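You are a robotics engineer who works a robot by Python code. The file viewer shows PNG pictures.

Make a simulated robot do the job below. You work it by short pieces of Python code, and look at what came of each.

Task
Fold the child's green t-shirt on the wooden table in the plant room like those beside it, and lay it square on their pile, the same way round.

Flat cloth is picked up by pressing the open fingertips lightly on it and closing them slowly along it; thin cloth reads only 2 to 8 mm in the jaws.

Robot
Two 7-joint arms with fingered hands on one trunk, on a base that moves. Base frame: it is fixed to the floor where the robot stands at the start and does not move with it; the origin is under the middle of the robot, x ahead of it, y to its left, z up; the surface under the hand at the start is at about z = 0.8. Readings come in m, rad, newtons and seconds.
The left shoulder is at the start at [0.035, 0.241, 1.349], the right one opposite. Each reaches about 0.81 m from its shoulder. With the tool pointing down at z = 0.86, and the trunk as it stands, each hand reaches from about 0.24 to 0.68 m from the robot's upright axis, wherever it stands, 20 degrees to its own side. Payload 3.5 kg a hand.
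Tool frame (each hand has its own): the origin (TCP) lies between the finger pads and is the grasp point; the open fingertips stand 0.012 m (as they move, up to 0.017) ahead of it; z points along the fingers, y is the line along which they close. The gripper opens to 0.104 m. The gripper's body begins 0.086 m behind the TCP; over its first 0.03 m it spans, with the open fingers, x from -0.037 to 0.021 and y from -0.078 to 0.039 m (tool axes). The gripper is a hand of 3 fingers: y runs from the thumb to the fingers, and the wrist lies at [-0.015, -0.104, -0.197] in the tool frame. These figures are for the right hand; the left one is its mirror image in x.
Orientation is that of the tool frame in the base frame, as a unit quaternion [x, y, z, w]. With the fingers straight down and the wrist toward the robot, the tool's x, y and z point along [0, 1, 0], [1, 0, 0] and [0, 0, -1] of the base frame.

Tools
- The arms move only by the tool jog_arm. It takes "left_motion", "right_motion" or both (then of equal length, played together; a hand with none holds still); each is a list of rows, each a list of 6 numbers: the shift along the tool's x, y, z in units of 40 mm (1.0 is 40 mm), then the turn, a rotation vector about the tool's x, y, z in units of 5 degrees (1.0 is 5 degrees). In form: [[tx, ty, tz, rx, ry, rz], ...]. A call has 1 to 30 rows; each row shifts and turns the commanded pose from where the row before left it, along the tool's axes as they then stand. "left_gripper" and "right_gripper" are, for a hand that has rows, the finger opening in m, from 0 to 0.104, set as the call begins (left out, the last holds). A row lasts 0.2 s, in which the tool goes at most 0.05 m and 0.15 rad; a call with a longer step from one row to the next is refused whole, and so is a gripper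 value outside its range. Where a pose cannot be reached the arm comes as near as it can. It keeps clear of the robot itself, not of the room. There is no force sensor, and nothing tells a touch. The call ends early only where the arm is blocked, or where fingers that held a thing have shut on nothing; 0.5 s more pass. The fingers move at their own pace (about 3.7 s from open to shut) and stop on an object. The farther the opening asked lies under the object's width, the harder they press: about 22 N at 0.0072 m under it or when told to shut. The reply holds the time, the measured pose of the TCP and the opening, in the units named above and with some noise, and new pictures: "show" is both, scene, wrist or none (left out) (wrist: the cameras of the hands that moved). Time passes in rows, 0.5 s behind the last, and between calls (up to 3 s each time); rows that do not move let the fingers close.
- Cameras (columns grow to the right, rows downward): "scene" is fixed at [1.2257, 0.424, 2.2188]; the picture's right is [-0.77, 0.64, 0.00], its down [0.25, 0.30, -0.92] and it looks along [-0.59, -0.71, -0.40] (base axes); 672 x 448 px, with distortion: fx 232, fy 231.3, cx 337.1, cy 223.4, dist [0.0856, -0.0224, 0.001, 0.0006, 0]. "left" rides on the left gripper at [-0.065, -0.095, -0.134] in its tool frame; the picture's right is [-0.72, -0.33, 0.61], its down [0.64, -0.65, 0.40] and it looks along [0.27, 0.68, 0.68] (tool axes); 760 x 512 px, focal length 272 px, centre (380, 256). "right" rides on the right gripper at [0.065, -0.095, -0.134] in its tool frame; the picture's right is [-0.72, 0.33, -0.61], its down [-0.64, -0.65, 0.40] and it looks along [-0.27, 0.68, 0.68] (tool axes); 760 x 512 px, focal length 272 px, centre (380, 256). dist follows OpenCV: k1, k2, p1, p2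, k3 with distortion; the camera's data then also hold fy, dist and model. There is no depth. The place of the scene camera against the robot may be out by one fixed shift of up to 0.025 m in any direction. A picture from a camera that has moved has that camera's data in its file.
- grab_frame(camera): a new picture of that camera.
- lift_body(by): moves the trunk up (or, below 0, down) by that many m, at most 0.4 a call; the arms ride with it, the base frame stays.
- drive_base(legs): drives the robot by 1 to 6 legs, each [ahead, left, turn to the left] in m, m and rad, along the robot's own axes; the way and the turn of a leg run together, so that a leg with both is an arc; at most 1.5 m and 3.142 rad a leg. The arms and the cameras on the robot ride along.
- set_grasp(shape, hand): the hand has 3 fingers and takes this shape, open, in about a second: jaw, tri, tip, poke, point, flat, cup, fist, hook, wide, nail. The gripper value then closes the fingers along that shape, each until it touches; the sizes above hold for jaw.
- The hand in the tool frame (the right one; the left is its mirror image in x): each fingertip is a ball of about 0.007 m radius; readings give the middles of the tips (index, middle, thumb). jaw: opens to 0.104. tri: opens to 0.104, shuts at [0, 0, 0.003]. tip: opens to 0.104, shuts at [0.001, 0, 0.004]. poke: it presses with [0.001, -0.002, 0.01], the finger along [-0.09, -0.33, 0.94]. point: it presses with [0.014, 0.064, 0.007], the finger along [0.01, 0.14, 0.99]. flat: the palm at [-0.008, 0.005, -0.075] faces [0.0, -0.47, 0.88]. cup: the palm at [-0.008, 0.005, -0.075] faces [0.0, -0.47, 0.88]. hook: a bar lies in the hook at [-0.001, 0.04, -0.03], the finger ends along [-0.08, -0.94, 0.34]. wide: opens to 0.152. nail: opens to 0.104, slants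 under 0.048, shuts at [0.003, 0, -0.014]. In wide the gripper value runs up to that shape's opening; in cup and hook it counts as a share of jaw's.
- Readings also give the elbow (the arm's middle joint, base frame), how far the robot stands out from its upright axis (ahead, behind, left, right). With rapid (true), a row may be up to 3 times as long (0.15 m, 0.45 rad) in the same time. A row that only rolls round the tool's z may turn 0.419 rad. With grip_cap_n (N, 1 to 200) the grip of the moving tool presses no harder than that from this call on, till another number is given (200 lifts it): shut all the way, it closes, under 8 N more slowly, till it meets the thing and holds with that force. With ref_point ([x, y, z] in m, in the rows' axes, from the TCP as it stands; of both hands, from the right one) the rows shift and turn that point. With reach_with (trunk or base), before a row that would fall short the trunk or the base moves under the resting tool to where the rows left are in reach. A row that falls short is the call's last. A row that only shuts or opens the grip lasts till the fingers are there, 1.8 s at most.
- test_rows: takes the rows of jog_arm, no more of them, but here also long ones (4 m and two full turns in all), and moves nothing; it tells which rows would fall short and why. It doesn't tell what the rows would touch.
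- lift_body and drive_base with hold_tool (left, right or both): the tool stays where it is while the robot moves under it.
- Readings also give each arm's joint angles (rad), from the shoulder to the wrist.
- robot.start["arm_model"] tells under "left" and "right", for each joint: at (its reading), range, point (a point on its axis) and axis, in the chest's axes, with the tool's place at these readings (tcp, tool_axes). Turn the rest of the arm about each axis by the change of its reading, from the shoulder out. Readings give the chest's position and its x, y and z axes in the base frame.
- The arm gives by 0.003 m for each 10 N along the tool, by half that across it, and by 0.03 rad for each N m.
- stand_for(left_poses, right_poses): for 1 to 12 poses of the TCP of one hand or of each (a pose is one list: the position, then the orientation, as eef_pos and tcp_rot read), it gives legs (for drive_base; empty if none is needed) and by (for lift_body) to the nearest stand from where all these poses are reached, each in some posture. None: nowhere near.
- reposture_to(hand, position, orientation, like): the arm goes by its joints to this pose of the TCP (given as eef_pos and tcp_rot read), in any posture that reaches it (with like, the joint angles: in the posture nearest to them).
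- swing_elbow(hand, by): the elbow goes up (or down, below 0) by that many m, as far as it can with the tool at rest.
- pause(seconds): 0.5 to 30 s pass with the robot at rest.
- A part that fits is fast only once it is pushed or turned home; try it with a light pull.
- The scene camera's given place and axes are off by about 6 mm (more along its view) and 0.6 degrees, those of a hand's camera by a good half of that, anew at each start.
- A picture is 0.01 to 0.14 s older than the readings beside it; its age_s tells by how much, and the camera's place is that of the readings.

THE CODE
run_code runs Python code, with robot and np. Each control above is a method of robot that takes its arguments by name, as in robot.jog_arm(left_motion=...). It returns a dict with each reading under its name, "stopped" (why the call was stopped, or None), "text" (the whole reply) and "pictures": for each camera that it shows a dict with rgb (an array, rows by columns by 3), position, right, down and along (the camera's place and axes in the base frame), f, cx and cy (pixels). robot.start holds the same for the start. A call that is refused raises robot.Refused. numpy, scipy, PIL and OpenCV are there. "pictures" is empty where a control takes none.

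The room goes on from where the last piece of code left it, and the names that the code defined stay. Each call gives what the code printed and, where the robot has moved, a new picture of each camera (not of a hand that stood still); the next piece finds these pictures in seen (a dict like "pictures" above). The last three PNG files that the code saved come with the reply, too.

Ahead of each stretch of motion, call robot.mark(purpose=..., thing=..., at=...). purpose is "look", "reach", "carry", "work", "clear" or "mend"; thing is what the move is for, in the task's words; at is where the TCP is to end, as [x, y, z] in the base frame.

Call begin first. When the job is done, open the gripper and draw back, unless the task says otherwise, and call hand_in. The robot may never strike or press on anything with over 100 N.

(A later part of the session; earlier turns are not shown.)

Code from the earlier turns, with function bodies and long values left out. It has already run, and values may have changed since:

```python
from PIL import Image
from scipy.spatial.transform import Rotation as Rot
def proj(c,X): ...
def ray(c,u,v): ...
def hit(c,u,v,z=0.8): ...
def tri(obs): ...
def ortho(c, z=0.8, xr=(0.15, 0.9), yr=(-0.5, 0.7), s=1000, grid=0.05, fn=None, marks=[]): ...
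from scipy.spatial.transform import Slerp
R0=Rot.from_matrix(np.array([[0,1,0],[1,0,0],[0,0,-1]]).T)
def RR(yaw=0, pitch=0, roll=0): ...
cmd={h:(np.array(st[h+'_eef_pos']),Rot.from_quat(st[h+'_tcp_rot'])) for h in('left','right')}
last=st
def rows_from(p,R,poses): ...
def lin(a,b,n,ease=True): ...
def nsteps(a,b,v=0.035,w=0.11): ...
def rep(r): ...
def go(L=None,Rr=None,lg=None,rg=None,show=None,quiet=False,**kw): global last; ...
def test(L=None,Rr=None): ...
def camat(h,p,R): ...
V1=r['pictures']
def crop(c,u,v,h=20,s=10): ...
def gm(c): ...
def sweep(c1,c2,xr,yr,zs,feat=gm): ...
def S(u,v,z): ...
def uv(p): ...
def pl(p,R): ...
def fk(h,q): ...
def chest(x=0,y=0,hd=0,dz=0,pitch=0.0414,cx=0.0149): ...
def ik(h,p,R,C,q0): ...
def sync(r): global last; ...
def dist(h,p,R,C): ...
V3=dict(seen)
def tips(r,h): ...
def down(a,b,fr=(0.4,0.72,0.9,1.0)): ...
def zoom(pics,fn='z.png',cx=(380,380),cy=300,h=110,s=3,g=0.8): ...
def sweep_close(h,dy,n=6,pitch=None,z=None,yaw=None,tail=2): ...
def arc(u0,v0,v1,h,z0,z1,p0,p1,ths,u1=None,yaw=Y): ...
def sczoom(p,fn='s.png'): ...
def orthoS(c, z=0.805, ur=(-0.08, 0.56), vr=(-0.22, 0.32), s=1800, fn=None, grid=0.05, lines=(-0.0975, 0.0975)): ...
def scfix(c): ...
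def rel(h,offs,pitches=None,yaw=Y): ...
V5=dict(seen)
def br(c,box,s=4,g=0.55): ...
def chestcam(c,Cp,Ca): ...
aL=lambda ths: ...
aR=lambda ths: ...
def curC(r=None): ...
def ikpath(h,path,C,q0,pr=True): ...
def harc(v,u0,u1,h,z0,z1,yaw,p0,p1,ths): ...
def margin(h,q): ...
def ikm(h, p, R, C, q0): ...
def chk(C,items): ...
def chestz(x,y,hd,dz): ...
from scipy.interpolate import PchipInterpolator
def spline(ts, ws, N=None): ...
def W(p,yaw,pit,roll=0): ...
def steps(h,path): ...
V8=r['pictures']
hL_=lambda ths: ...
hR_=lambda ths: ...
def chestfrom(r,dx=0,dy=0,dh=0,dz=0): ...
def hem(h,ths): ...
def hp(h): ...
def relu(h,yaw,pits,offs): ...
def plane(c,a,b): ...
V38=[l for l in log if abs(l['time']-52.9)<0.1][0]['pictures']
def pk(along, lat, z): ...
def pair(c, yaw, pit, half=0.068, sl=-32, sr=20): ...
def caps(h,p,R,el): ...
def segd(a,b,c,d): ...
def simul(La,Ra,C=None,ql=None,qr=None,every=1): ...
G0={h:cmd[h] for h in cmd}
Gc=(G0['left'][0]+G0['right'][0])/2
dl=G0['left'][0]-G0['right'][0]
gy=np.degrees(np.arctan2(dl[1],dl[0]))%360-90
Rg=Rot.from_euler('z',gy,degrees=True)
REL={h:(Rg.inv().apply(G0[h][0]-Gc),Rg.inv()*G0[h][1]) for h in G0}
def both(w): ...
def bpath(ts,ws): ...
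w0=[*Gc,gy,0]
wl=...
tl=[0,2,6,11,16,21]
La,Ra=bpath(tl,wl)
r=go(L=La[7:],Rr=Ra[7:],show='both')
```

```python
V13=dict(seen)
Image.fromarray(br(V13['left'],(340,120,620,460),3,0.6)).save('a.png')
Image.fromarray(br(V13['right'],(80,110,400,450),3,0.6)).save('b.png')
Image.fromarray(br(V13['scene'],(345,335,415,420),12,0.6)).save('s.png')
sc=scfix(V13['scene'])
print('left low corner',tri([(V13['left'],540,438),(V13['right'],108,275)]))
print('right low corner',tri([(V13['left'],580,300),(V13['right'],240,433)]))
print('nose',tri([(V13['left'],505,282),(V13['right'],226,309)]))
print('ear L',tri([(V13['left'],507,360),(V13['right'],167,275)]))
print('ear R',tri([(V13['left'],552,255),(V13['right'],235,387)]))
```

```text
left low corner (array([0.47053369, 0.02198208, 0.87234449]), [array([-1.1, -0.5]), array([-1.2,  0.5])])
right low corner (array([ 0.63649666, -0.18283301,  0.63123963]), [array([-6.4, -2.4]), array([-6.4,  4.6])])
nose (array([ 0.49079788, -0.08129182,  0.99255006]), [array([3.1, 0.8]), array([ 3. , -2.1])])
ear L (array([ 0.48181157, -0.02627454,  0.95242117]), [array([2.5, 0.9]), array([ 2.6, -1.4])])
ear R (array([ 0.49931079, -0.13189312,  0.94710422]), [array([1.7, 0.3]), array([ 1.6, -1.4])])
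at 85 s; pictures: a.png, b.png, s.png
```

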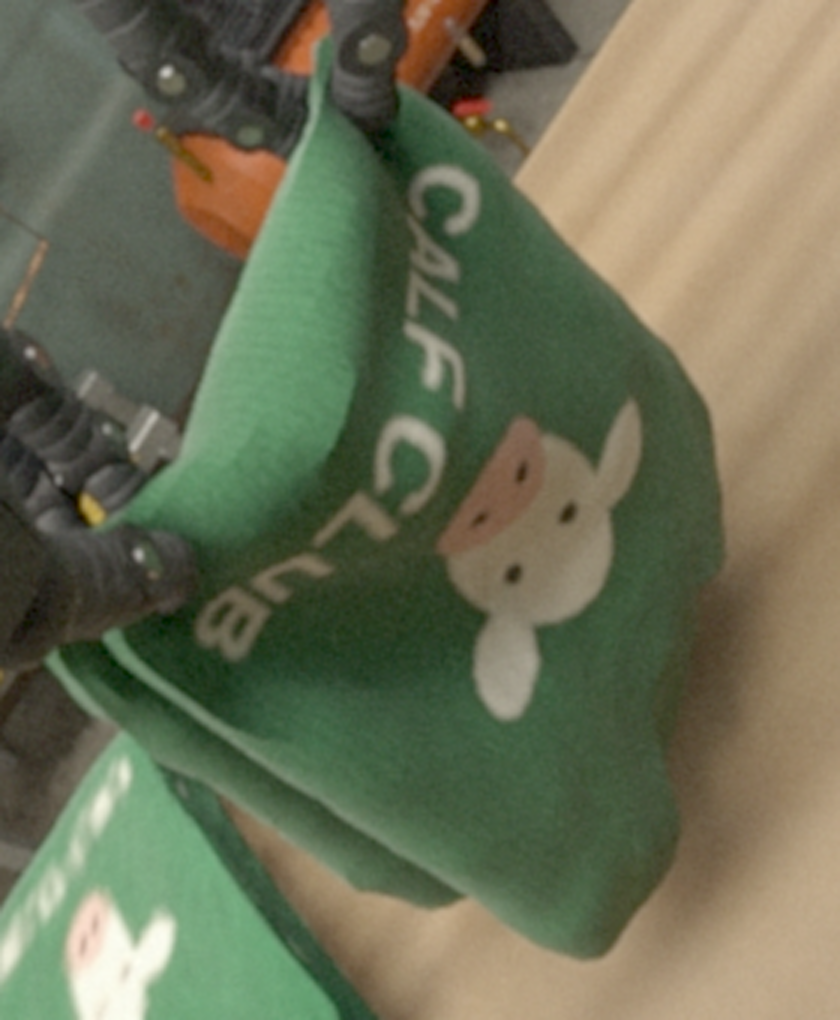

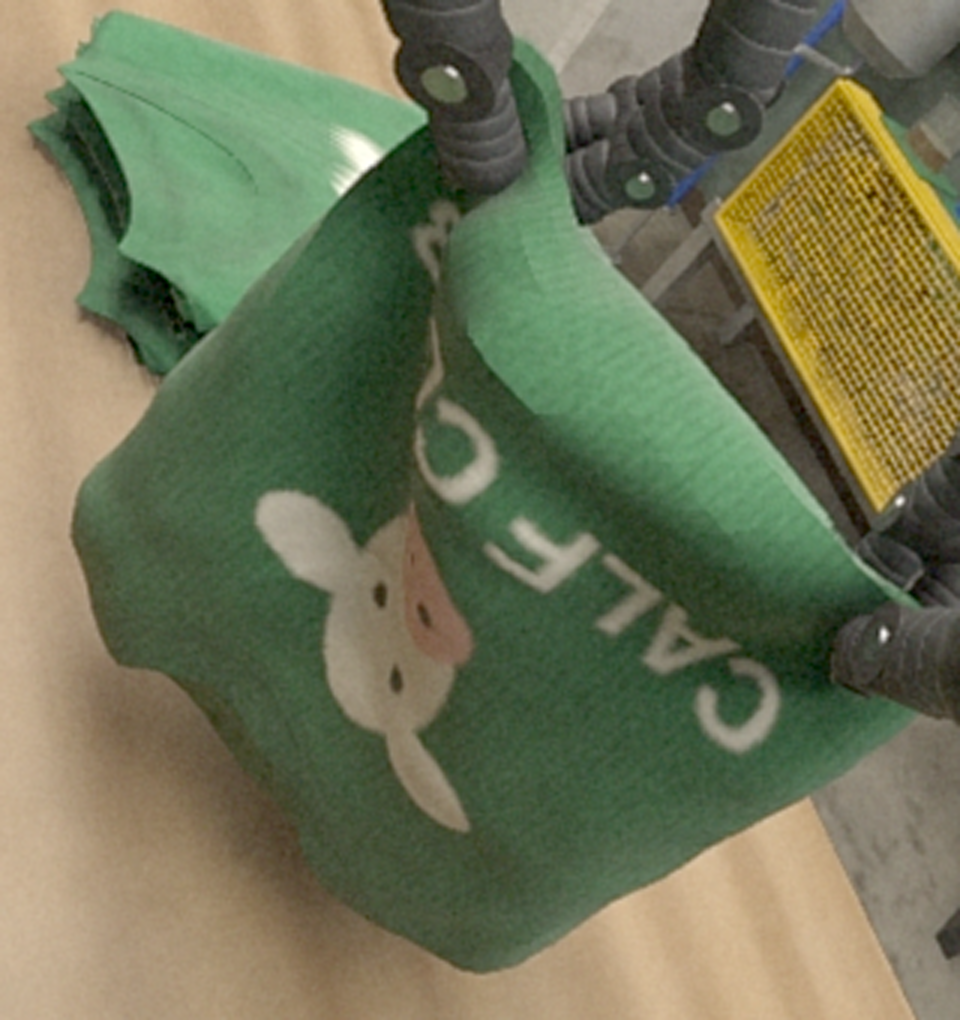

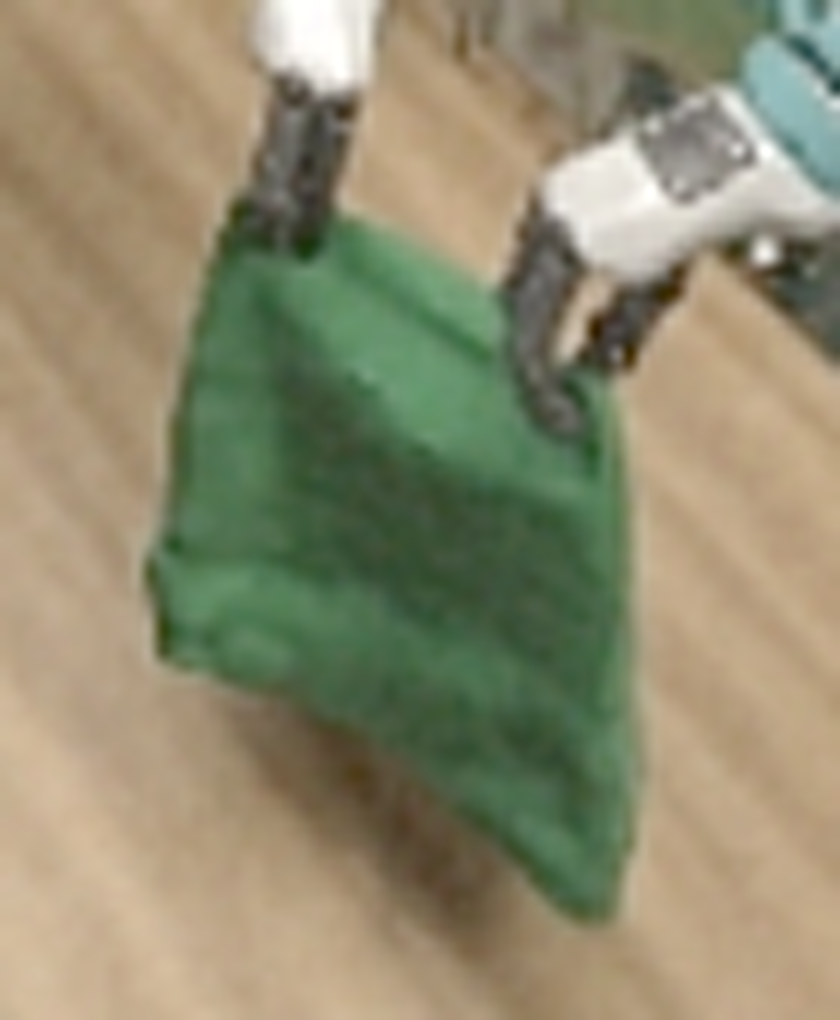

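```python
b=np.array([0.0435,-0.2096,0])
for px in((62,25),(62,80),(168,24),(171,66)):
    print(px,[(hit(V8['right'],*px,z)-b).round(3) for z in(0.88,0.86,0.83,0.80,0.78)])
Image.fromarray(np.vstack([br(V8['right'],(0,0,330,100),4,0.5),br(V38['right'],(0,50,330,190),4,0.5)])).save('a.png')
s1=scfix(V1['scene'])
for nm,(u,v) in dict(colL=(168,440),colR=(338,480)).items():
    d=ray(s1,400+u/7,300+v/7);o=s1['position'];dd=d[:2]/np.linalg.norm(d[:2]);t=-(o[:2]@dd);print(nm,(o[:2]+dd*t).round(3),o[2]+d[2]*t/np.linalg.norm(d[:2]))
ortho(V1['scene'],z=0.8,xr=(-0.15,0.35),yr=(-0.3,0.35),s=1500,fn='b.png');
```

```text
(62, 25) [array([ 0.178, -0.173,  0.88 ]), array([ 0.159, -0.153,  0.86 ]), array([ 0.132, -0.123,  0.83 ]), array([ 0.105, -0.093,  0.8  ]), array([ 0.087, -0.073,  0.78 ])]
(62, 80) [array([ 0.193, -0.193,  0.88 ]), array([ 0.178, -0.177,  0.86 ]), array([ 0.156, -0.154,  0.83 ]), array([ 0.133, -0.13 ,  0.8  ]), array([ 0.119, -0.114,  0.78 ])]
(168, 24) [array([ 0.187, -0.134,  0.88 ]), array([ 0.171, -0.106,  0.86 ]), array([ 0.147, -0.064,  0.83 ]), array([ 0.123, -0.023,  0.8  ]), array([0.106, 0.005, 0.78 ])]
(171, 66) [array([ 0.202, -0.156,  0.88 ]), array([ 0.189, -0.133,  0.86 ]), array([ 0.17 , -0.097,  0.83 ]), array([ 0.15 , -0.062,  0.8  ]), array([ 0.137, -0.039,  0.78 ])]
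colL [ 0.025 -0.061] 0.6767500988923207
colR [-0.021  0.073] 0.7304400993910436
at 85 s; pictures: a.png, b.png
```

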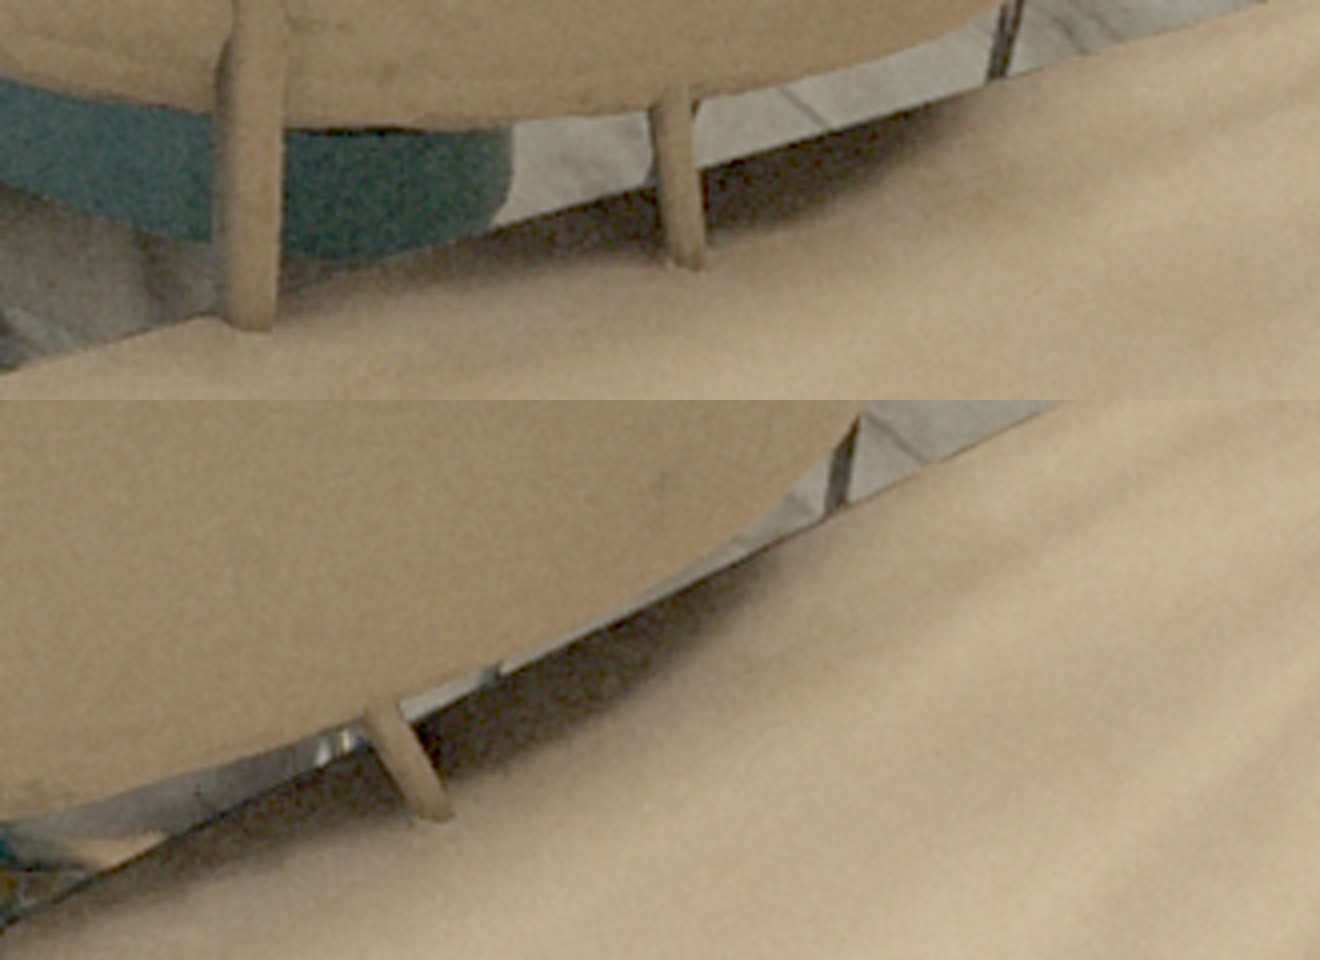

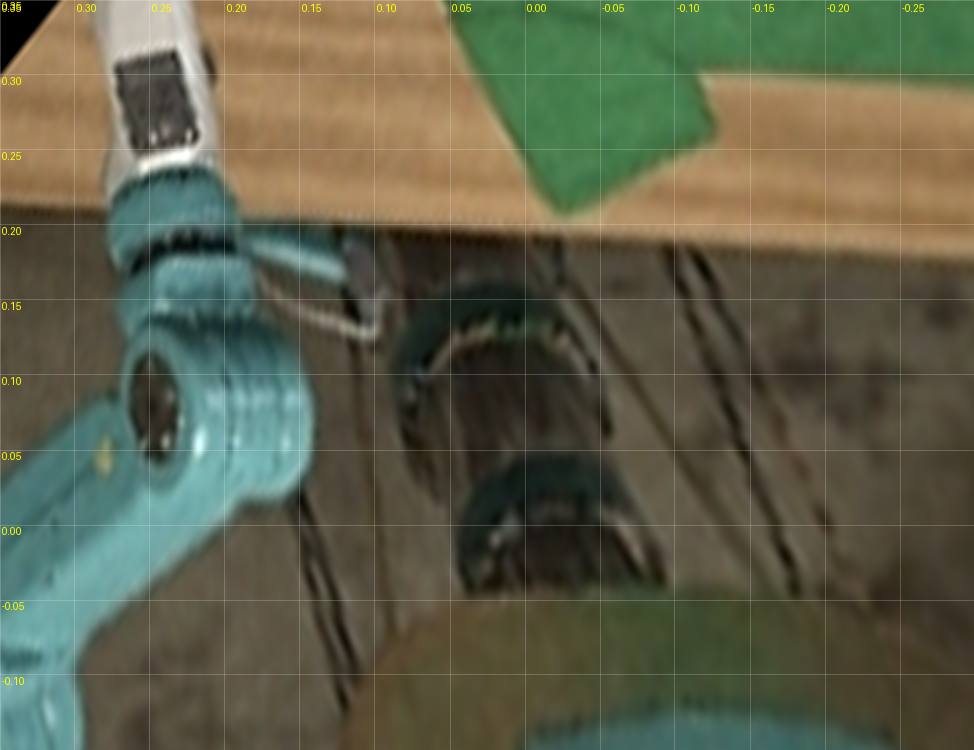

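```python
bx,by,bh=last['robot x, y, heading'];bh_=np.degrees(bh)
wc=[bx+0.425*np.cos(bh),by+0.425*np.sin(bh),1.125,bh_+2,10]
La,Ra=bpath([0,4],[wl[-1],wc]);ql,qr=simul(La,Ra,every=2);test(L=La,Rr=Ra)
C=chestfrom(last,dx=0.038-bx,dy=0.215-by,dh=-1.5-bh_,dz=-0.065)
wd=[[0.463,0.212,1.06,0.5,10],[0.52,0.211,1.04,0.5,10],[0.60,0.210,1.005,0.5,7],[0.665,0.208,0.96,0.5,3],[0.72,0.207,0.91,0.5,0],[0.758,0.206,0.878,0.5,0]]
L2,R2=bpath([0,4,8,12,16,20],wd);simul(L2,R2,C=C,ql=ql,qr=qr,every=3);
```

```text
1 clear 0.057 | L e0.000 m0.24 j4 d0.30 | R e0.000 m0.21 j4 d0.29
3 clear 0.057 | L e0.000 m0.15 j4 d0.27 | R e0.000 m0.13 j4 d0.27
4 clear 0.057 | L e0.000 m0.11 j4 d0.26 | R e0.000 m0.09 j4 d0.26
every row is in reach
left fingertips at the last pose, as now bent (base frame): [[0.446, -0.04, 1.126], [0.45, -0.023, 1.127], [0.429, -0.032, 1.122]]
right fingertips at the last pose, as now bent (base frame): [[0.475, -0.144, 1.123], [0.485, -0.157, 1.124], [0.466, -0.158, 1.12]]
1 clear 0.057 | L e0.000 m0.09 j4 d0.26 | R e0.000 m0.09 j4 d0.26
4 clear 0.057 | L e0.000 m0.25 j4 d0.30 | R e0.000 m0.24 j4 d0.30
7 clear 0.057 | L e0.000 m0.51 j4 d0.36 | R e0.000 m0.50 j4 d0.36
10 clear 0.057 | L e0.000 m0.53 j3 d0.42 | R e0.000 m0.77 j4 d0.42
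13 clear 0.057 | L e0.000 m0.57 j3 d0.48 | R e0.000 m0.79 j2 d0.47
16 clear 0.057 | L e0.000 m0.72 j3 d0.53 | R e0.000 m0.66 j2 d0.52
19 clear 0.057 | L e0.000 m0.60 j2 d0.56 | R e0.000 m0.53 j2 d0.56
20 clear 0.057 | L e0.000 m0.52 j4 d0.57 | R e0.000 m0.49 j2 d0.57
at 90 s; pictures: scene
```

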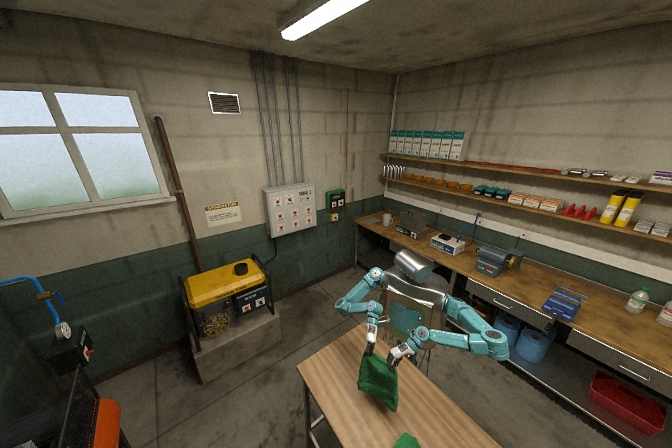

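```python
r=go(L=La,Rr=Ra)
th=np.radians(-1.5)-bh
dW=np.array([0.038-bx,0.213-by]);d0=np.array([[np.cos(bh),np.sin(bh)],[-np.sin(bh),np.cos(bh)]])@dW
Vm=np.array([[np.sin(th),-(1-np.cos(th))],[1-np.cos(th),np.sin(th)]])/th
al=np.linalg.solve(Vm,d0);print(d0,al,th)
r=robot.drive_base(legs=[[float(al[0]),float(al[1]),float(th)]]);sync(r);rep(r)
if not r['stopped']:
    r=robot.lift_body(by=-0.062);sync(r);rep(r)
```

```text
t 95.3 stopped None
left [ 0.4348 -0.0297  1.1265] err mm [-0.1  0.1  1.5] rot err deg [-0.  -0.  -0.1] w 0.0046 q [2.168, 0.737, -1.918, 2.4, 0.888, -0.96, 1.285] elb [0.198, 0.281, 1.356]
right [ 0.4703 -0.1518  1.1252] err mm [-1.1 -1.1  0.2] rot err deg [ 0.2 -0.2 -0.2] w 0.0006 q [1.133, 0.431, -0.895, 2.431, 0.524, -1.904, 0.956] elb [0.427, -0.454, 1.12]
chest [0.0759, -0.1881, 1.2503] base [0.0422, -0.1987, 0.258]
[0.10098314 0.39914526] [0.04358808 0.41080414] -0.28417993877991493
t 98.8 stopped None
left [0.4654 0.2568 1.1264] err mm [0. 0. 0.] rot err deg [0. 0. 0.] w 0.0041 q [2.169, 0.737, -1.918, 2.4, 0.89, -0.96, 1.283] elb [0.326, 0.622, 1.356]
right [0.4648 0.1292 1.1251] err mm [0. 0. 0.] rot err deg [0. 0. 0.] w 0.0006 q [1.131, 0.431, -0.894, 2.429, 0.525, -1.902, 0.955] elb [0.337, -0.149, 1.12]
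chest [0.076, 0.207, 1.2503] base [0.0444, 0.2062, -0.031]
t 101.0 stopped None
left [0.4642 0.2569 1.0656] err mm [0. 0. 0.] rot err deg [0. 0. 0.] w 0.0038 q [1.562, 0.737, -1.218, 2.457, 0.881, -1.405, 0.972] elb [0.367, 0.621, 1.16]
right [0.464  0.1293 1.0636] err mm [0. 0. 0.] rot err deg [0. 0. 0.] w 0.0006 q [1.101, 0.356, -0.831, 2.485, 0.461, -2.007, 0.892] elb [0.35, -0.128, 1.035]
chest [0.0919, 0.2063, 1.1891] base [0.0443, 0.2065, -0.031]
at 102 s; pictures: scene, right, left
```

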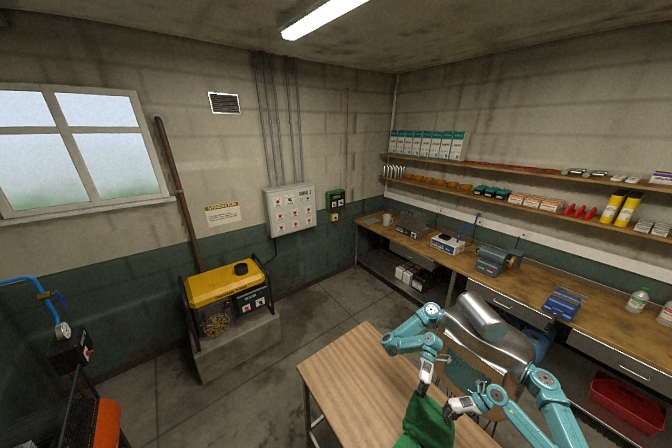

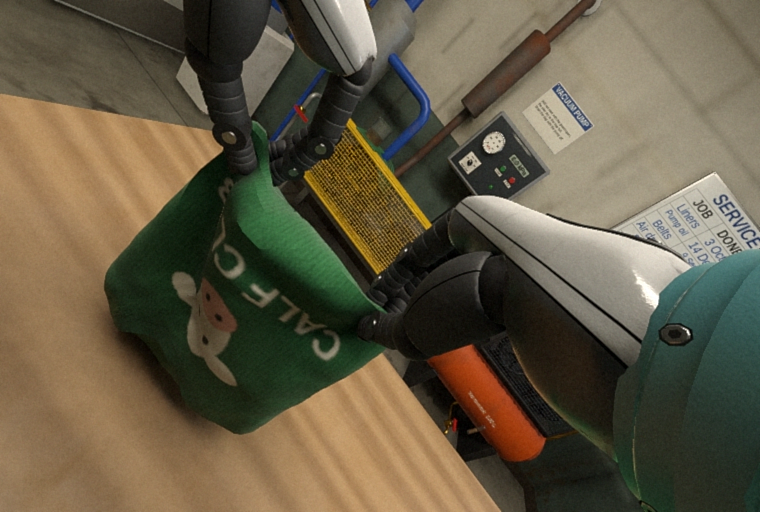

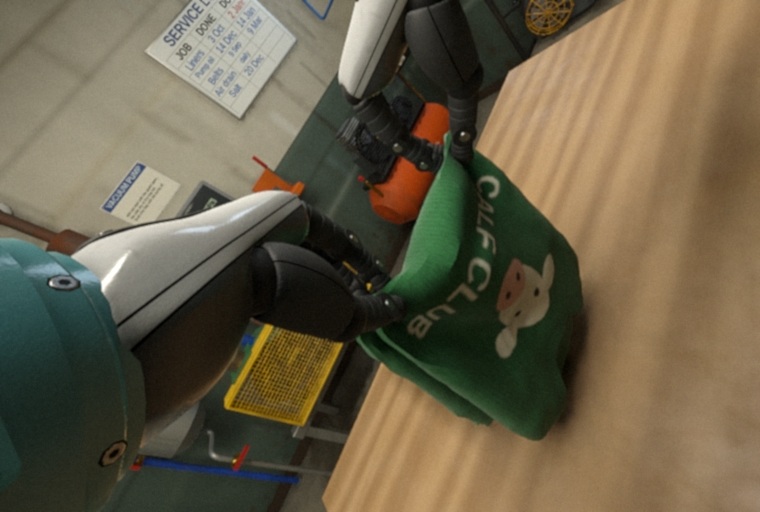

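```python
cc=(cmd['left'][0]+cmd['right'][0])/2;print(cc)
wd=[[*cc,0.3,10],[0.482,0.209,1.058,0.5,10],[0.525,0.211,1.04,0.5,10],[0.60,0.210,1.0,0.5,7],[0.665,0.208,0.957,0.5,3],[0.72,0.207,0.91,0.5,0],[0.755,0.206,0.882,0.5,-2]]
td=[0,2,5,10,15,20,25]
L2,R2=bpath(td,wd);print(steps('left',L2),steps('right',R2))
t=test(L=L2,Rr=R2)
if t['text'].startswith('every'):
    r=go(L=L2[:10],Rr=R2[:10],show='both')
    Image.fromarray(br(r['pictures']['scene'],(370,368,490,448),9,0.7)).save('s.png')
```

```text
[0.4641 0.1931 1.0646]
(np.float64(0.017), np.float64(0.015)) (np.float64(0.017), np.float64(0.015))
every row is in reach
left fingertips at the last pose, as now bent (base frame): [[0.763, 0.255, 0.879], [0.771, 0.271, 0.88], [0.749, 0.266, 0.88]]
right fingertips at the last pose, as now bent (base frame): [[0.762, 0.148, 0.878], [0.767, 0.133, 0.878], [0.748, 0.136, 0.877]]
t 104.6 stopped None
left [0.6007 0.2729 0.9988] err mm [ 1.3 -0.3 -1.2] rot err deg [-0.  -0.3  0.1] w 0.0038 q [1.431, 0.709, -1.278, 1.93, 0.885, -1.033, 0.59] elb [0.366, 0.613, 1.125]
right [0.6013 0.1464 0.9994] err mm [ 0.7 -0.4 -0.6] rot err deg [ 0.  -0.   0.2] w 0.0006 q [1.103, 0.353, -0.901, 1.916, 0.436, -1.497, 0.71] elb [0.35, -0.126, 1.034]
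chest [0.0926, 0.2064, 1.189] base [0.0444, 0.2065, -0.031]
at 106 s; pictures: scene, right, left, s.png
```

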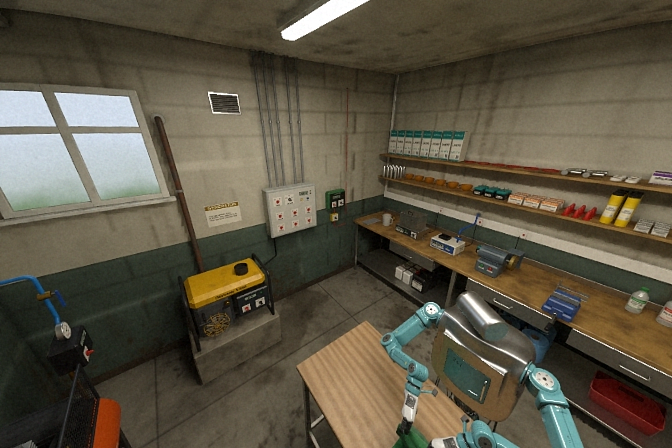

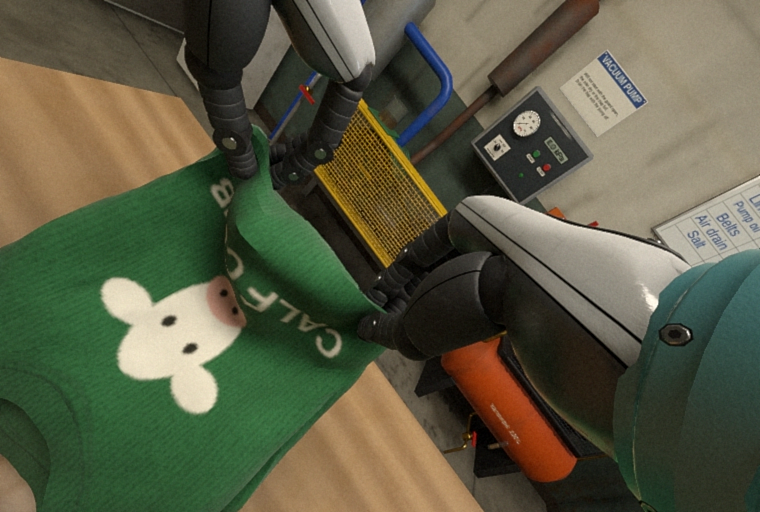

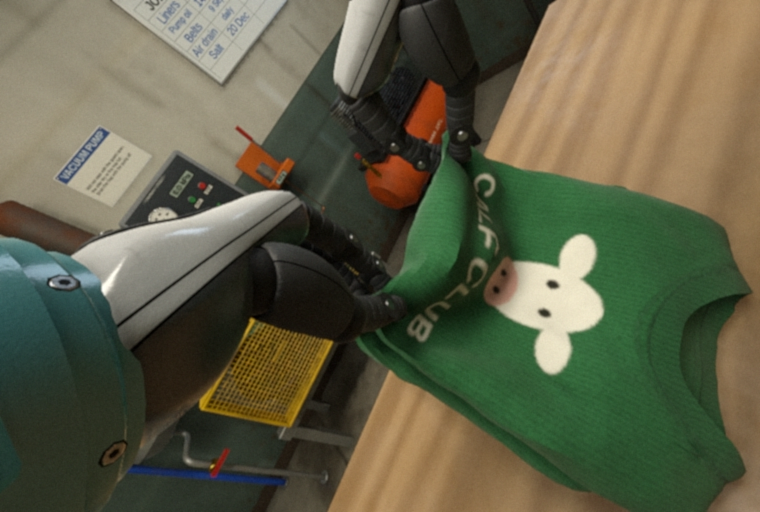

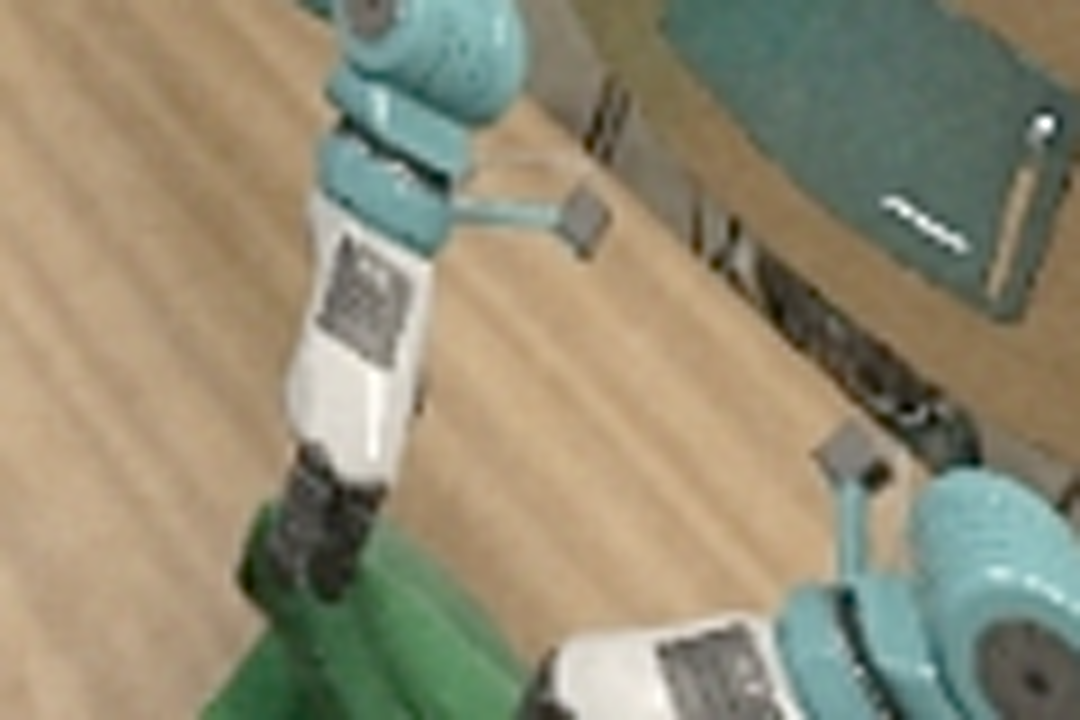

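```python
V14=dict(seen);Lc,Rc=V14['left'],V14['right']
def darkblob(c,u,v,h=5):
    a=c['rgb'][v-h:v+h+1,u-h:u+h+1].astype(float).sum(-1);w=np.clip(np.percentile(a,60)-a,0,None)**2
    yy,xx=np.mgrid[-h:h+1,-h:h+1];return u+(w*xx).sum()/w.sum(),v+(w*yy).sum()/w.sum()
print('eye R',tri([(Lc,*darkblob(Lc,552,284,7)),(Rc,*darkblob(Rc,191,348,8))]))
print('eye L',tri([(Lc,*darkblob(Lc,544,312,7)),(Rc,*darkblob(Rc,168,321,8))]))
for z in(0.82,0.84,0.86):print(z,hit(Lc,751,292,z).round(3),hit(Lc,745,473,z).round(3))
# pile features from earlier views
for nm,c in(('V1',V1['left']),('V5',V5['left']),('V3',V3['left'])):
    ortho(c,z=0.853,xr=(0.48,0.8),yr=(0.08,0.34),s=2000,grid=0.02,fn='p_%s.png'%nm)
Image.fromarray(np.hstack([np.array(Image.open('p_%s.png'%n)) for n in('V1','V5','V3')])).save('a.png')
```

```text
eye R (array([0.55853539, 0.19996687, 0.89090105]), [array([3. , 0.5]), array([ 2.9, -2.2])])
eye L (array([0.5593701 , 0.22378387, 0.89041409]), [array([3.3, 0.7]), array([ 3.3, -2.2])])
0.82 [0.471 0.164 0.82 ] [0.472 0.276 0.82 ]
0.84 [0.471 0.173 0.84 ] [0.471 0.277 0.84 ]
0.86 [0.47  0.182 0.86 ] [0.47  0.278 0.86 ]
at 106 s; pictures: p_V5.png, p_V3.png, a.png
```

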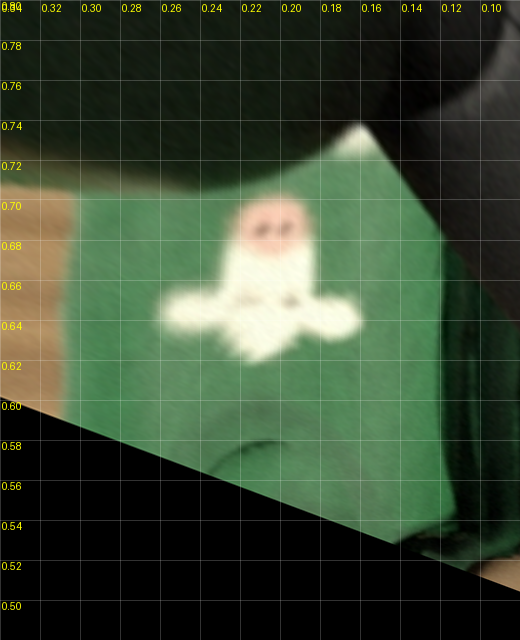

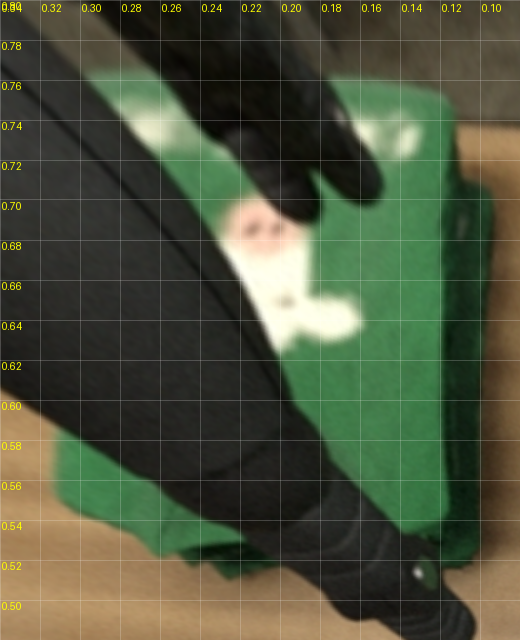

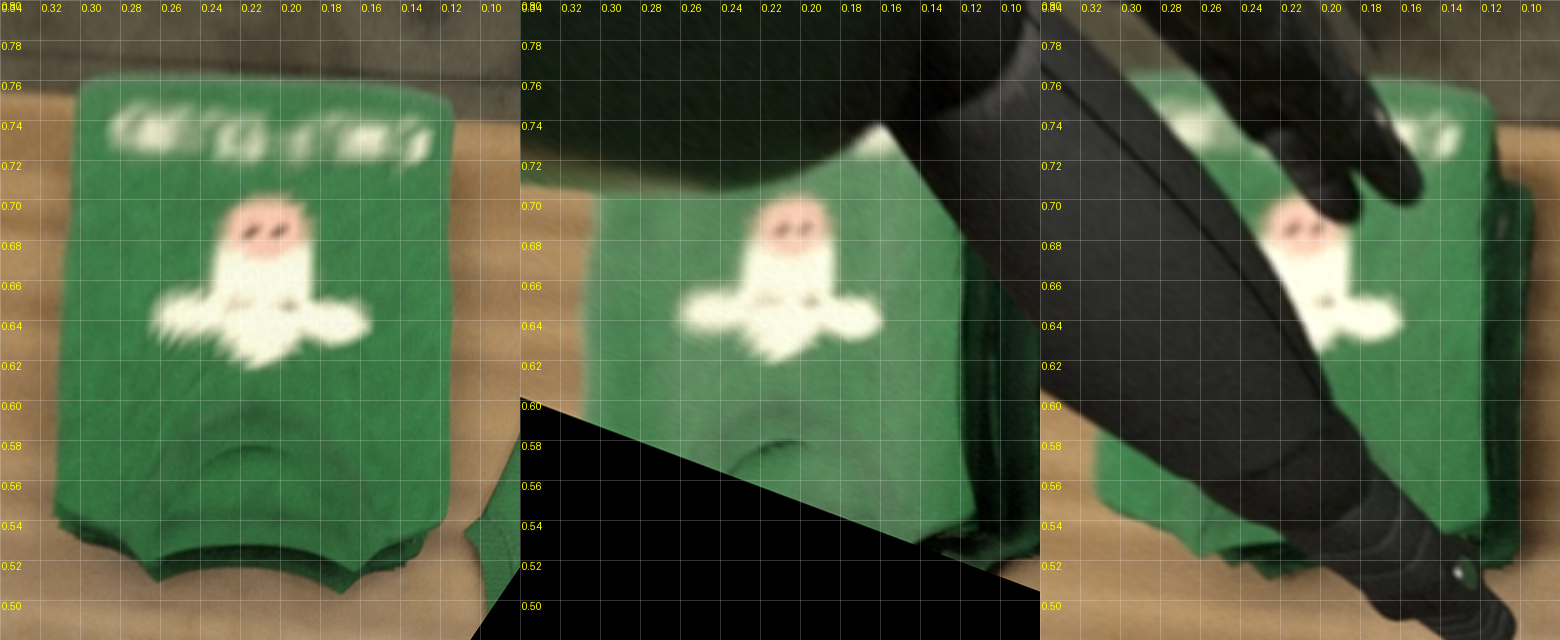

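```python
r=go(L=L2[10:23],Rr=R2[10:23],show='both')
V15=r['pictures']
ortho(V15['left'],z=0.878,xr=(0.48,0.8),yr=(0.06,0.36),s=2000,grid=0.02,fn='p1.png');ortho(V15['right'],z=0.878,xr=(0.48,0.8),yr=(0.06,0.36),s=2000,grid=0.02,fn='p2.png')
Image.fromarray(np.hstack([np.array(Image.open(n)) for n in('p1.png','p2.png')])).save('a.png')
import os;os.remove('p1.png');os.remove('p2.png')
Image.fromarray(br(V15['scene'],(370,398,450,448),12,0.7)).save('s.png')
```

```text
t 108.9 stopped None
left [0.7438 0.2692 0.8912] err mm [ 1.2 -0.4  0. ] rot err deg [-0.2 -0.3  0. ] w 0.0041 q [1.396, 0.258, -1.265, 0.819, 1.342, -0.773, -0.19] elb [0.409, 0.487, 1.1]
right [0.744  0.1423 0.8903] err mm [ 0.3 -0.9 -0.9] rot err deg [-0.  -0.1 -0.2] w 0.0006 q [1.243, 0.059, -0.892, 0.862, 0.592, -0.96, 0.311] elb [0.382, -0.039, 1.064]
chest [0.0928, 0.2063, 1.188] base [0.0444, 0.2065, -0.031]
at 110 s; pictures: scene, right, left, a.png, s.png
```

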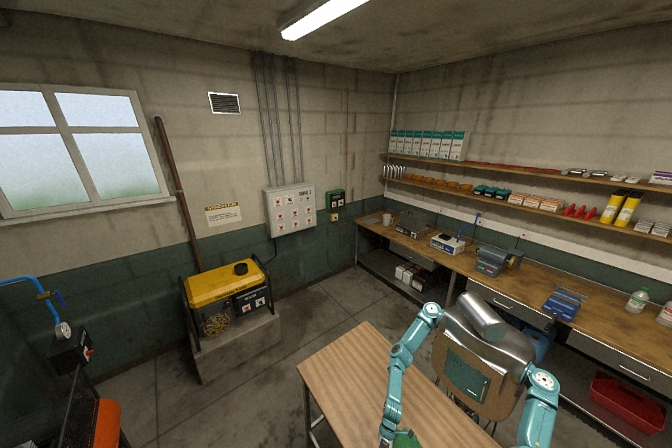

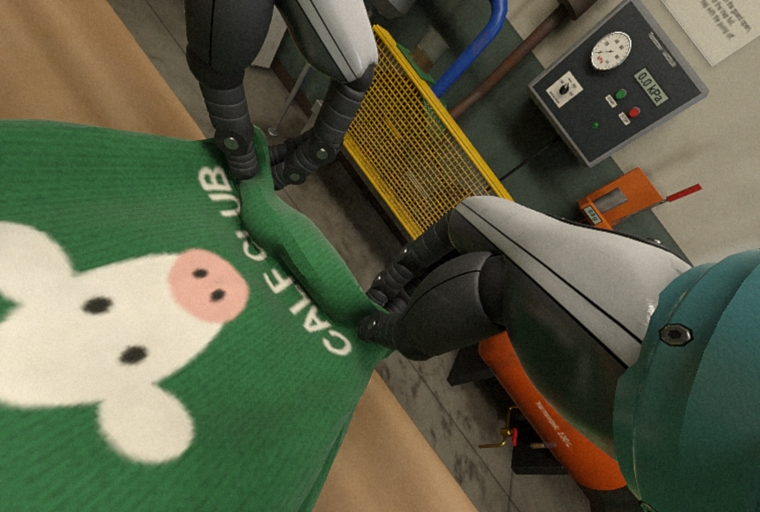

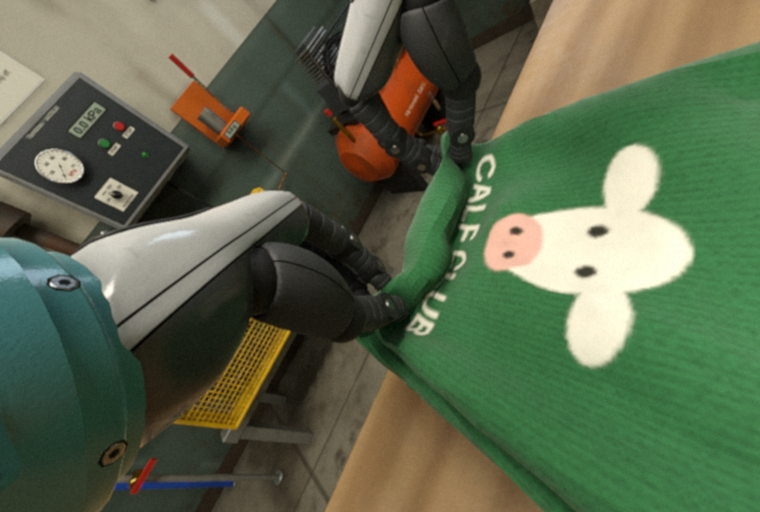

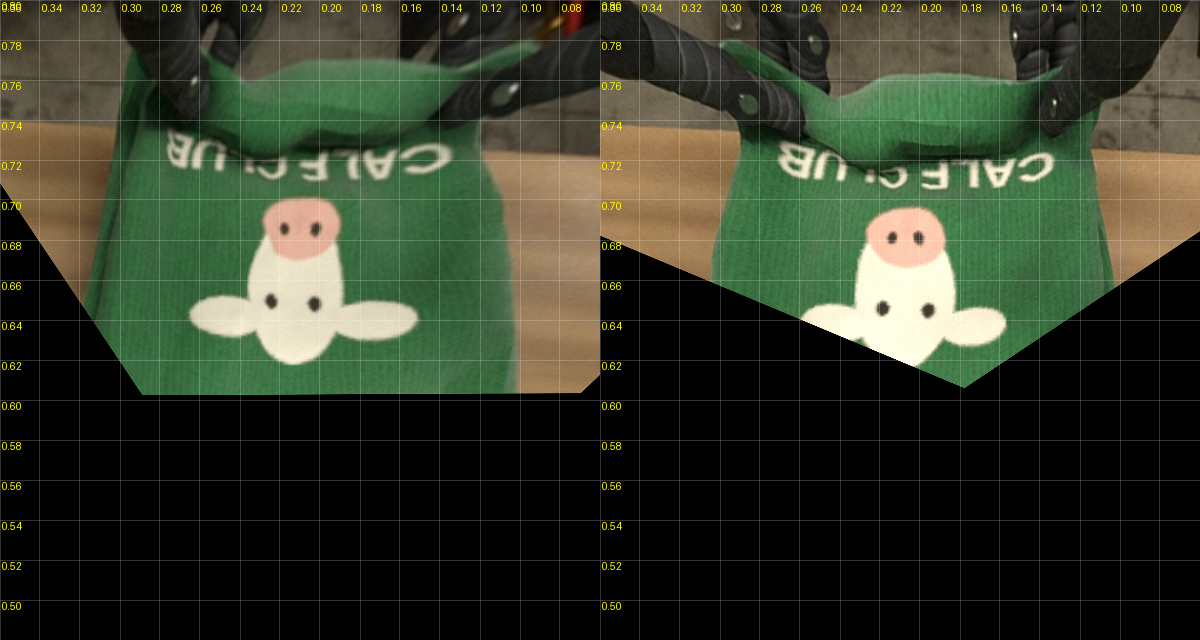

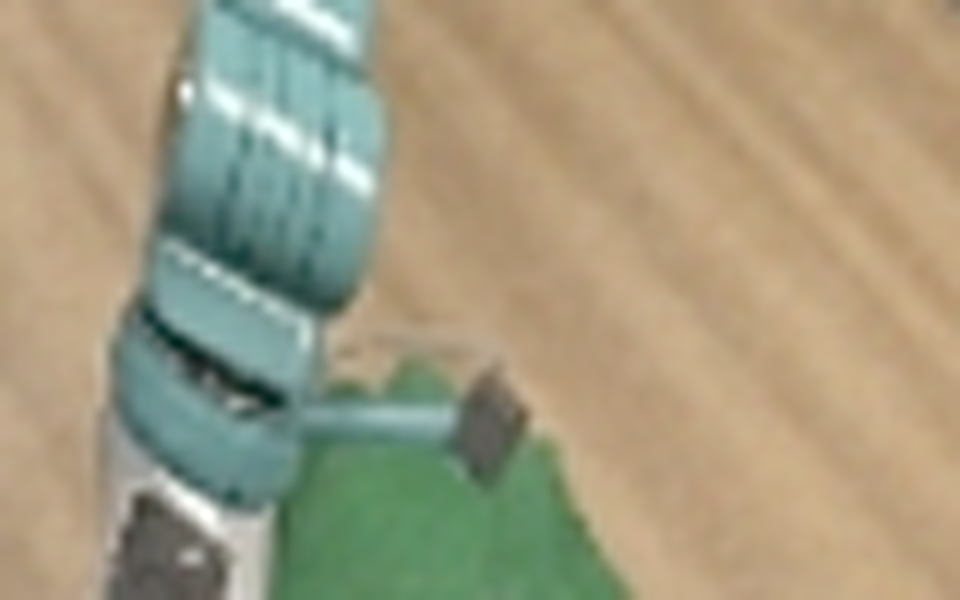

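```python
Lc,Rc=V15['left'],V15['right']
print('eye R',tri([(Lc,*darkblob(Lc,598,232,13)),(Rc,*darkblob(Rc,133,355,17))]))
print('eye L',tri([(Lc,*darkblob(Lc,586,272,13)),(Rc,*darkblob(Rc,98,305,17))]))
a,b=both([0.749,0.2055,0.879,0.5,-2])
L3=lin(cmd['left'],a,2);R3=lin(cmd['right'],b,2)
def ypr(R):
    y,p,rl=(R*R0.inv()).as_euler('ZYX',degrees=True);return y,-p,rl
print(ypr(a[1]),ypr(b[1]))
def thumbpath(p,R,R1,dth,w0,w1,n,nopen):
    th0=p+R.apply([0,-0.008-w0/2,0.003]);sl=Slerp([0,1],Rot.concatenate([R,R1]));o=[]
    for i in range(1,n+1):
        t=i/n;w=w0+(w1-w0)*min(1,i/nopen);Q=sl(t)
        o.append((th0+np.array(dth)*t-Q.apply([0,-0.008-w/2,0.003]),Q))
    return o
L4=thumbpath(*a,RR(-26,11),[0.002,0,0.001],0.004,0.04,8,7);R4=thumbpath(*b,RR(12,11),[0.002,0,0.001],0.001,0.04,8,7)
print(L4[-1][0],R4[-1][0]);simul(L4,R4,every=4)
t=test(L=L3+L4,Rr=R3+R4)
if t['text'].startswith('every'):
    r=go(L=L3,Rr=R3)
    robot.mark(purpose='clear',thing='folded green t-shirt on the pile',at=[float(x) for x in L4[-1][0]])
    r=go(L=L4,Rr=R4,lg=0.04,rg=0.04,show='both')
```

```text
eye R (array([0.64808676, 0.19774318, 0.86958818]), [array([4.6, 0.2]), array([ 5.1, -3.3])])
eye L (array([0.64904247, 0.22141034, 0.87111563]), [array([5.1, 0.6]), array([ 6. , -3.1])])
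(np.float64(-39.395977137981454), np.float64(5.467086383830454), np.float64(-1.292272184925147)) (np.float64(17.402012558440127), np.float64(5.086689734799822), np.float64(0.5857295931029681))
[0.76712331 0.26295958 0.8843492 ] [0.77004194 0.14549897 0.88454587]
1 clear 0.056 | L e0.000 m0.61 j2 d0.56 | R e0.000 m0.42 j2 d0.56
5 clear 0.038 | L e0.000 m0.62 j2 d0.56 | R e0.000 m0.40 j2 d0.56
8 clear 0.023 | L e0.000 m0.63 j2 d0.55 | R e0.000 m0.39 j2 d0.56
every row is in reach
left fingertips at the last pose, as now bent (base frame): [[0.779, 0.251, 0.883], [0.783, 0.269, 0.883], [0.763, 0.259, 0.882]]
right fingertips at the last pose, as now bent (base frame): [[0.777, 0.15, 0.881], [0.781, 0.134, 0.881], [0.763, 0.141, 0.879]]
t 115.8 stopped None
left [0.7501 0.2682 0.8785] err mm [ 1.7 -0.5 -0.5] rot err deg [-0.3 -0.2 -0. ] w 0.0041 q [1.389, 0.195, -1.239, 0.686, 1.388, -0.764, -0.295] elb [0.41, 0.468, 1.098]
right [0.7499 0.1421 0.8787] err mm [ 0.3 -0.2 -0.3] rot err deg [-0.  -0.2 -0.3] w 0.0006 q [1.258, 0.021, -0.887, 0.75, 0.613, -0.911, 0.264] elb [0.385, -0.028, 1.069]
chest [0.0929, 0.2064, 1.1879] base [0.0444, 0.2065, -0.031]
t 118.1 stopped None
left [0.7691 0.2621 0.8839] err mm [ 2.  -0.9 -0.4] rot err deg [-0.2 -0.2 -0.1] w 0.0394 q [1.4, 0.223, -1.381, 0.82, 1.058, -0.623, 0.283] elb [0.409, 0.476, 1.099]
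right [0.7706 0.1451 0.8839] err mm [ 0.6 -0.4 -0.6] rot err deg [-0.2  0.2 -0.2] w 0.0412 q [1.26, -0.017, -0.901, 0.698, 0.464, -0.815, 0.424] elb [0.384, -0.016, 1.071]
chest [0.0928, 0.2065, 1.1892] base [0.0444, 0.2065, -0.031]
at 118 s; pictures: scene, right, left
```

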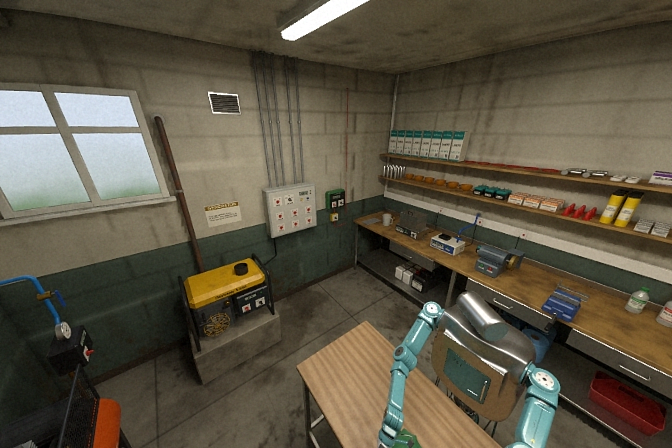

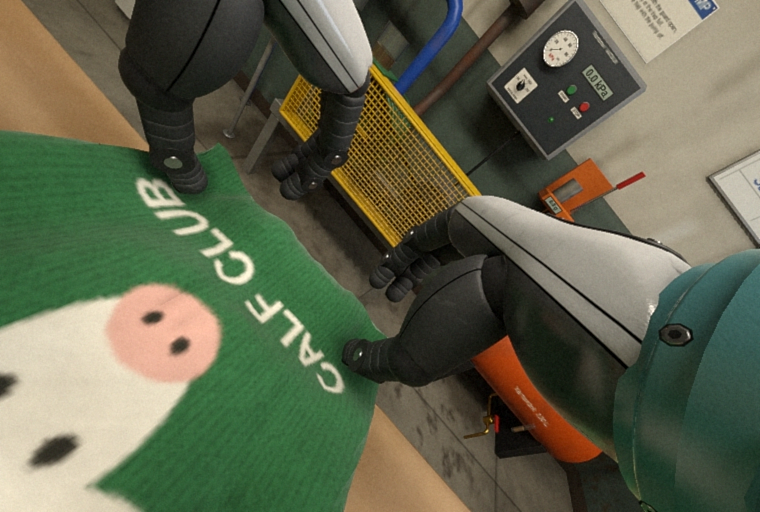

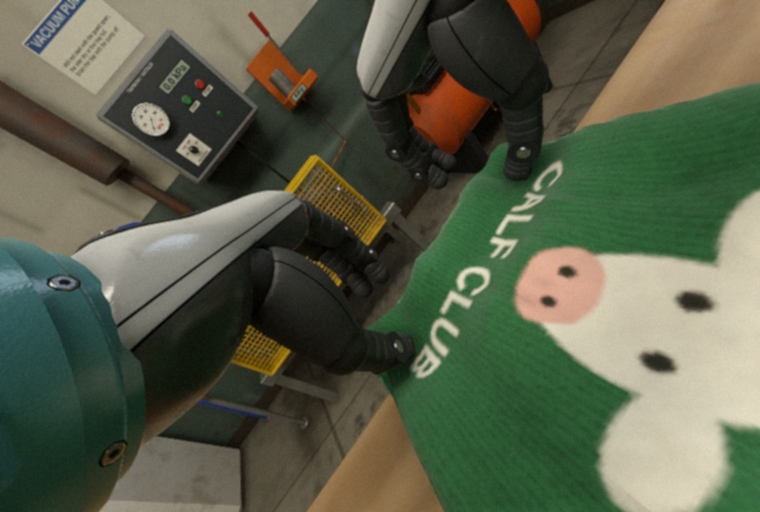

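```python
pL,pR=cmd['left'][0],cmd['right'][0]
La=spline([0,3,6,11,16],[W(pL,-26,11),W(pL+[0,0,0.025],-26,11),W(pL+[-0.03,0.012,0.075],-20,9),W([0.61,0.32,1.0],-5,4),W([0.53,0.35,1.01],3,2)])
Ra=spline([0,3,6,11,16],[W(pR,12,11),W(pR+[0,0,0.025],12,11),W(pR+[-0.03,-0.012,0.075],9,9),W([0.61,0.095,1.0],1,4),W([0.53,0.07,1.01],-5,2)])
print(steps('left',La),steps('right',Ra))
t=test(L=La,Rr=Ra)
if t['text'].startswith('every'):
    robot.mark(purpose='clear',thing='folded green t-shirt on the pile',at=[float(x) for x in La[-1][0]])
    r=go(L=La,Rr=Ra,lg=0.08,rg=0.08,show='both')
    V16=r['pictures']
    Image.fromarray(np.hstack([np.array(ortho(V16[k],z=0.872,xr=(0.46,0.82),yr=(0.05,0.37),s=2000,grid=0.02)) for k in('left','right')])).save('a.png')
    Image.fromarray(br(V16['left'],(400,90,760,380),3,0.7)).save('b.png')
    Image.fromarray(br(V16['right'],(0,90,360,380),3,0.7)).save('c.png')
```

```text
(np.float64(0.032), np.float64(0.062)) (np.float64(0.033), np.float64(0.037))
every row is in reach
left fingertips at the last pose, as now bent (base frame): [[0.558, 0.345, 1.006], [0.558, 0.362, 1.006], [0.503, 0.348, 1.005]]
right fingertips at the last pose, as now bent (base frame): [[0.558, 0.073, 1.007], [0.557, 0.056, 1.007], [0.502, 0.072, 1.006]]
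t 121.7 stopped None
left [0.5316 0.3498 1.0087] err mm [ 1.6 -0.2 -1.3] rot err deg [-0.  -0.3  0.1] w 0.0824 q [1.55, 0.771, -1.328, 2.217, 0.866, -1.67, 1.421] elb [0.361, 0.629, 1.154]
right [0.5301 0.0697 1.0095] err mm [ 0.1 -0.3 -0.5] rot err deg [ 0.   0.1 -0.2] w 0.0783 q [1.182, 0.492, -0.904, 2.14, 0.609, -1.946, 1.134] elb [0.348, -0.166, 1.061]
chest [0.0931, 0.2064, 1.1886] base [0.0445, 0.2065, -0.031]
at 122 s; pictures: scene, right, left, a.png, b.png, c.png
```

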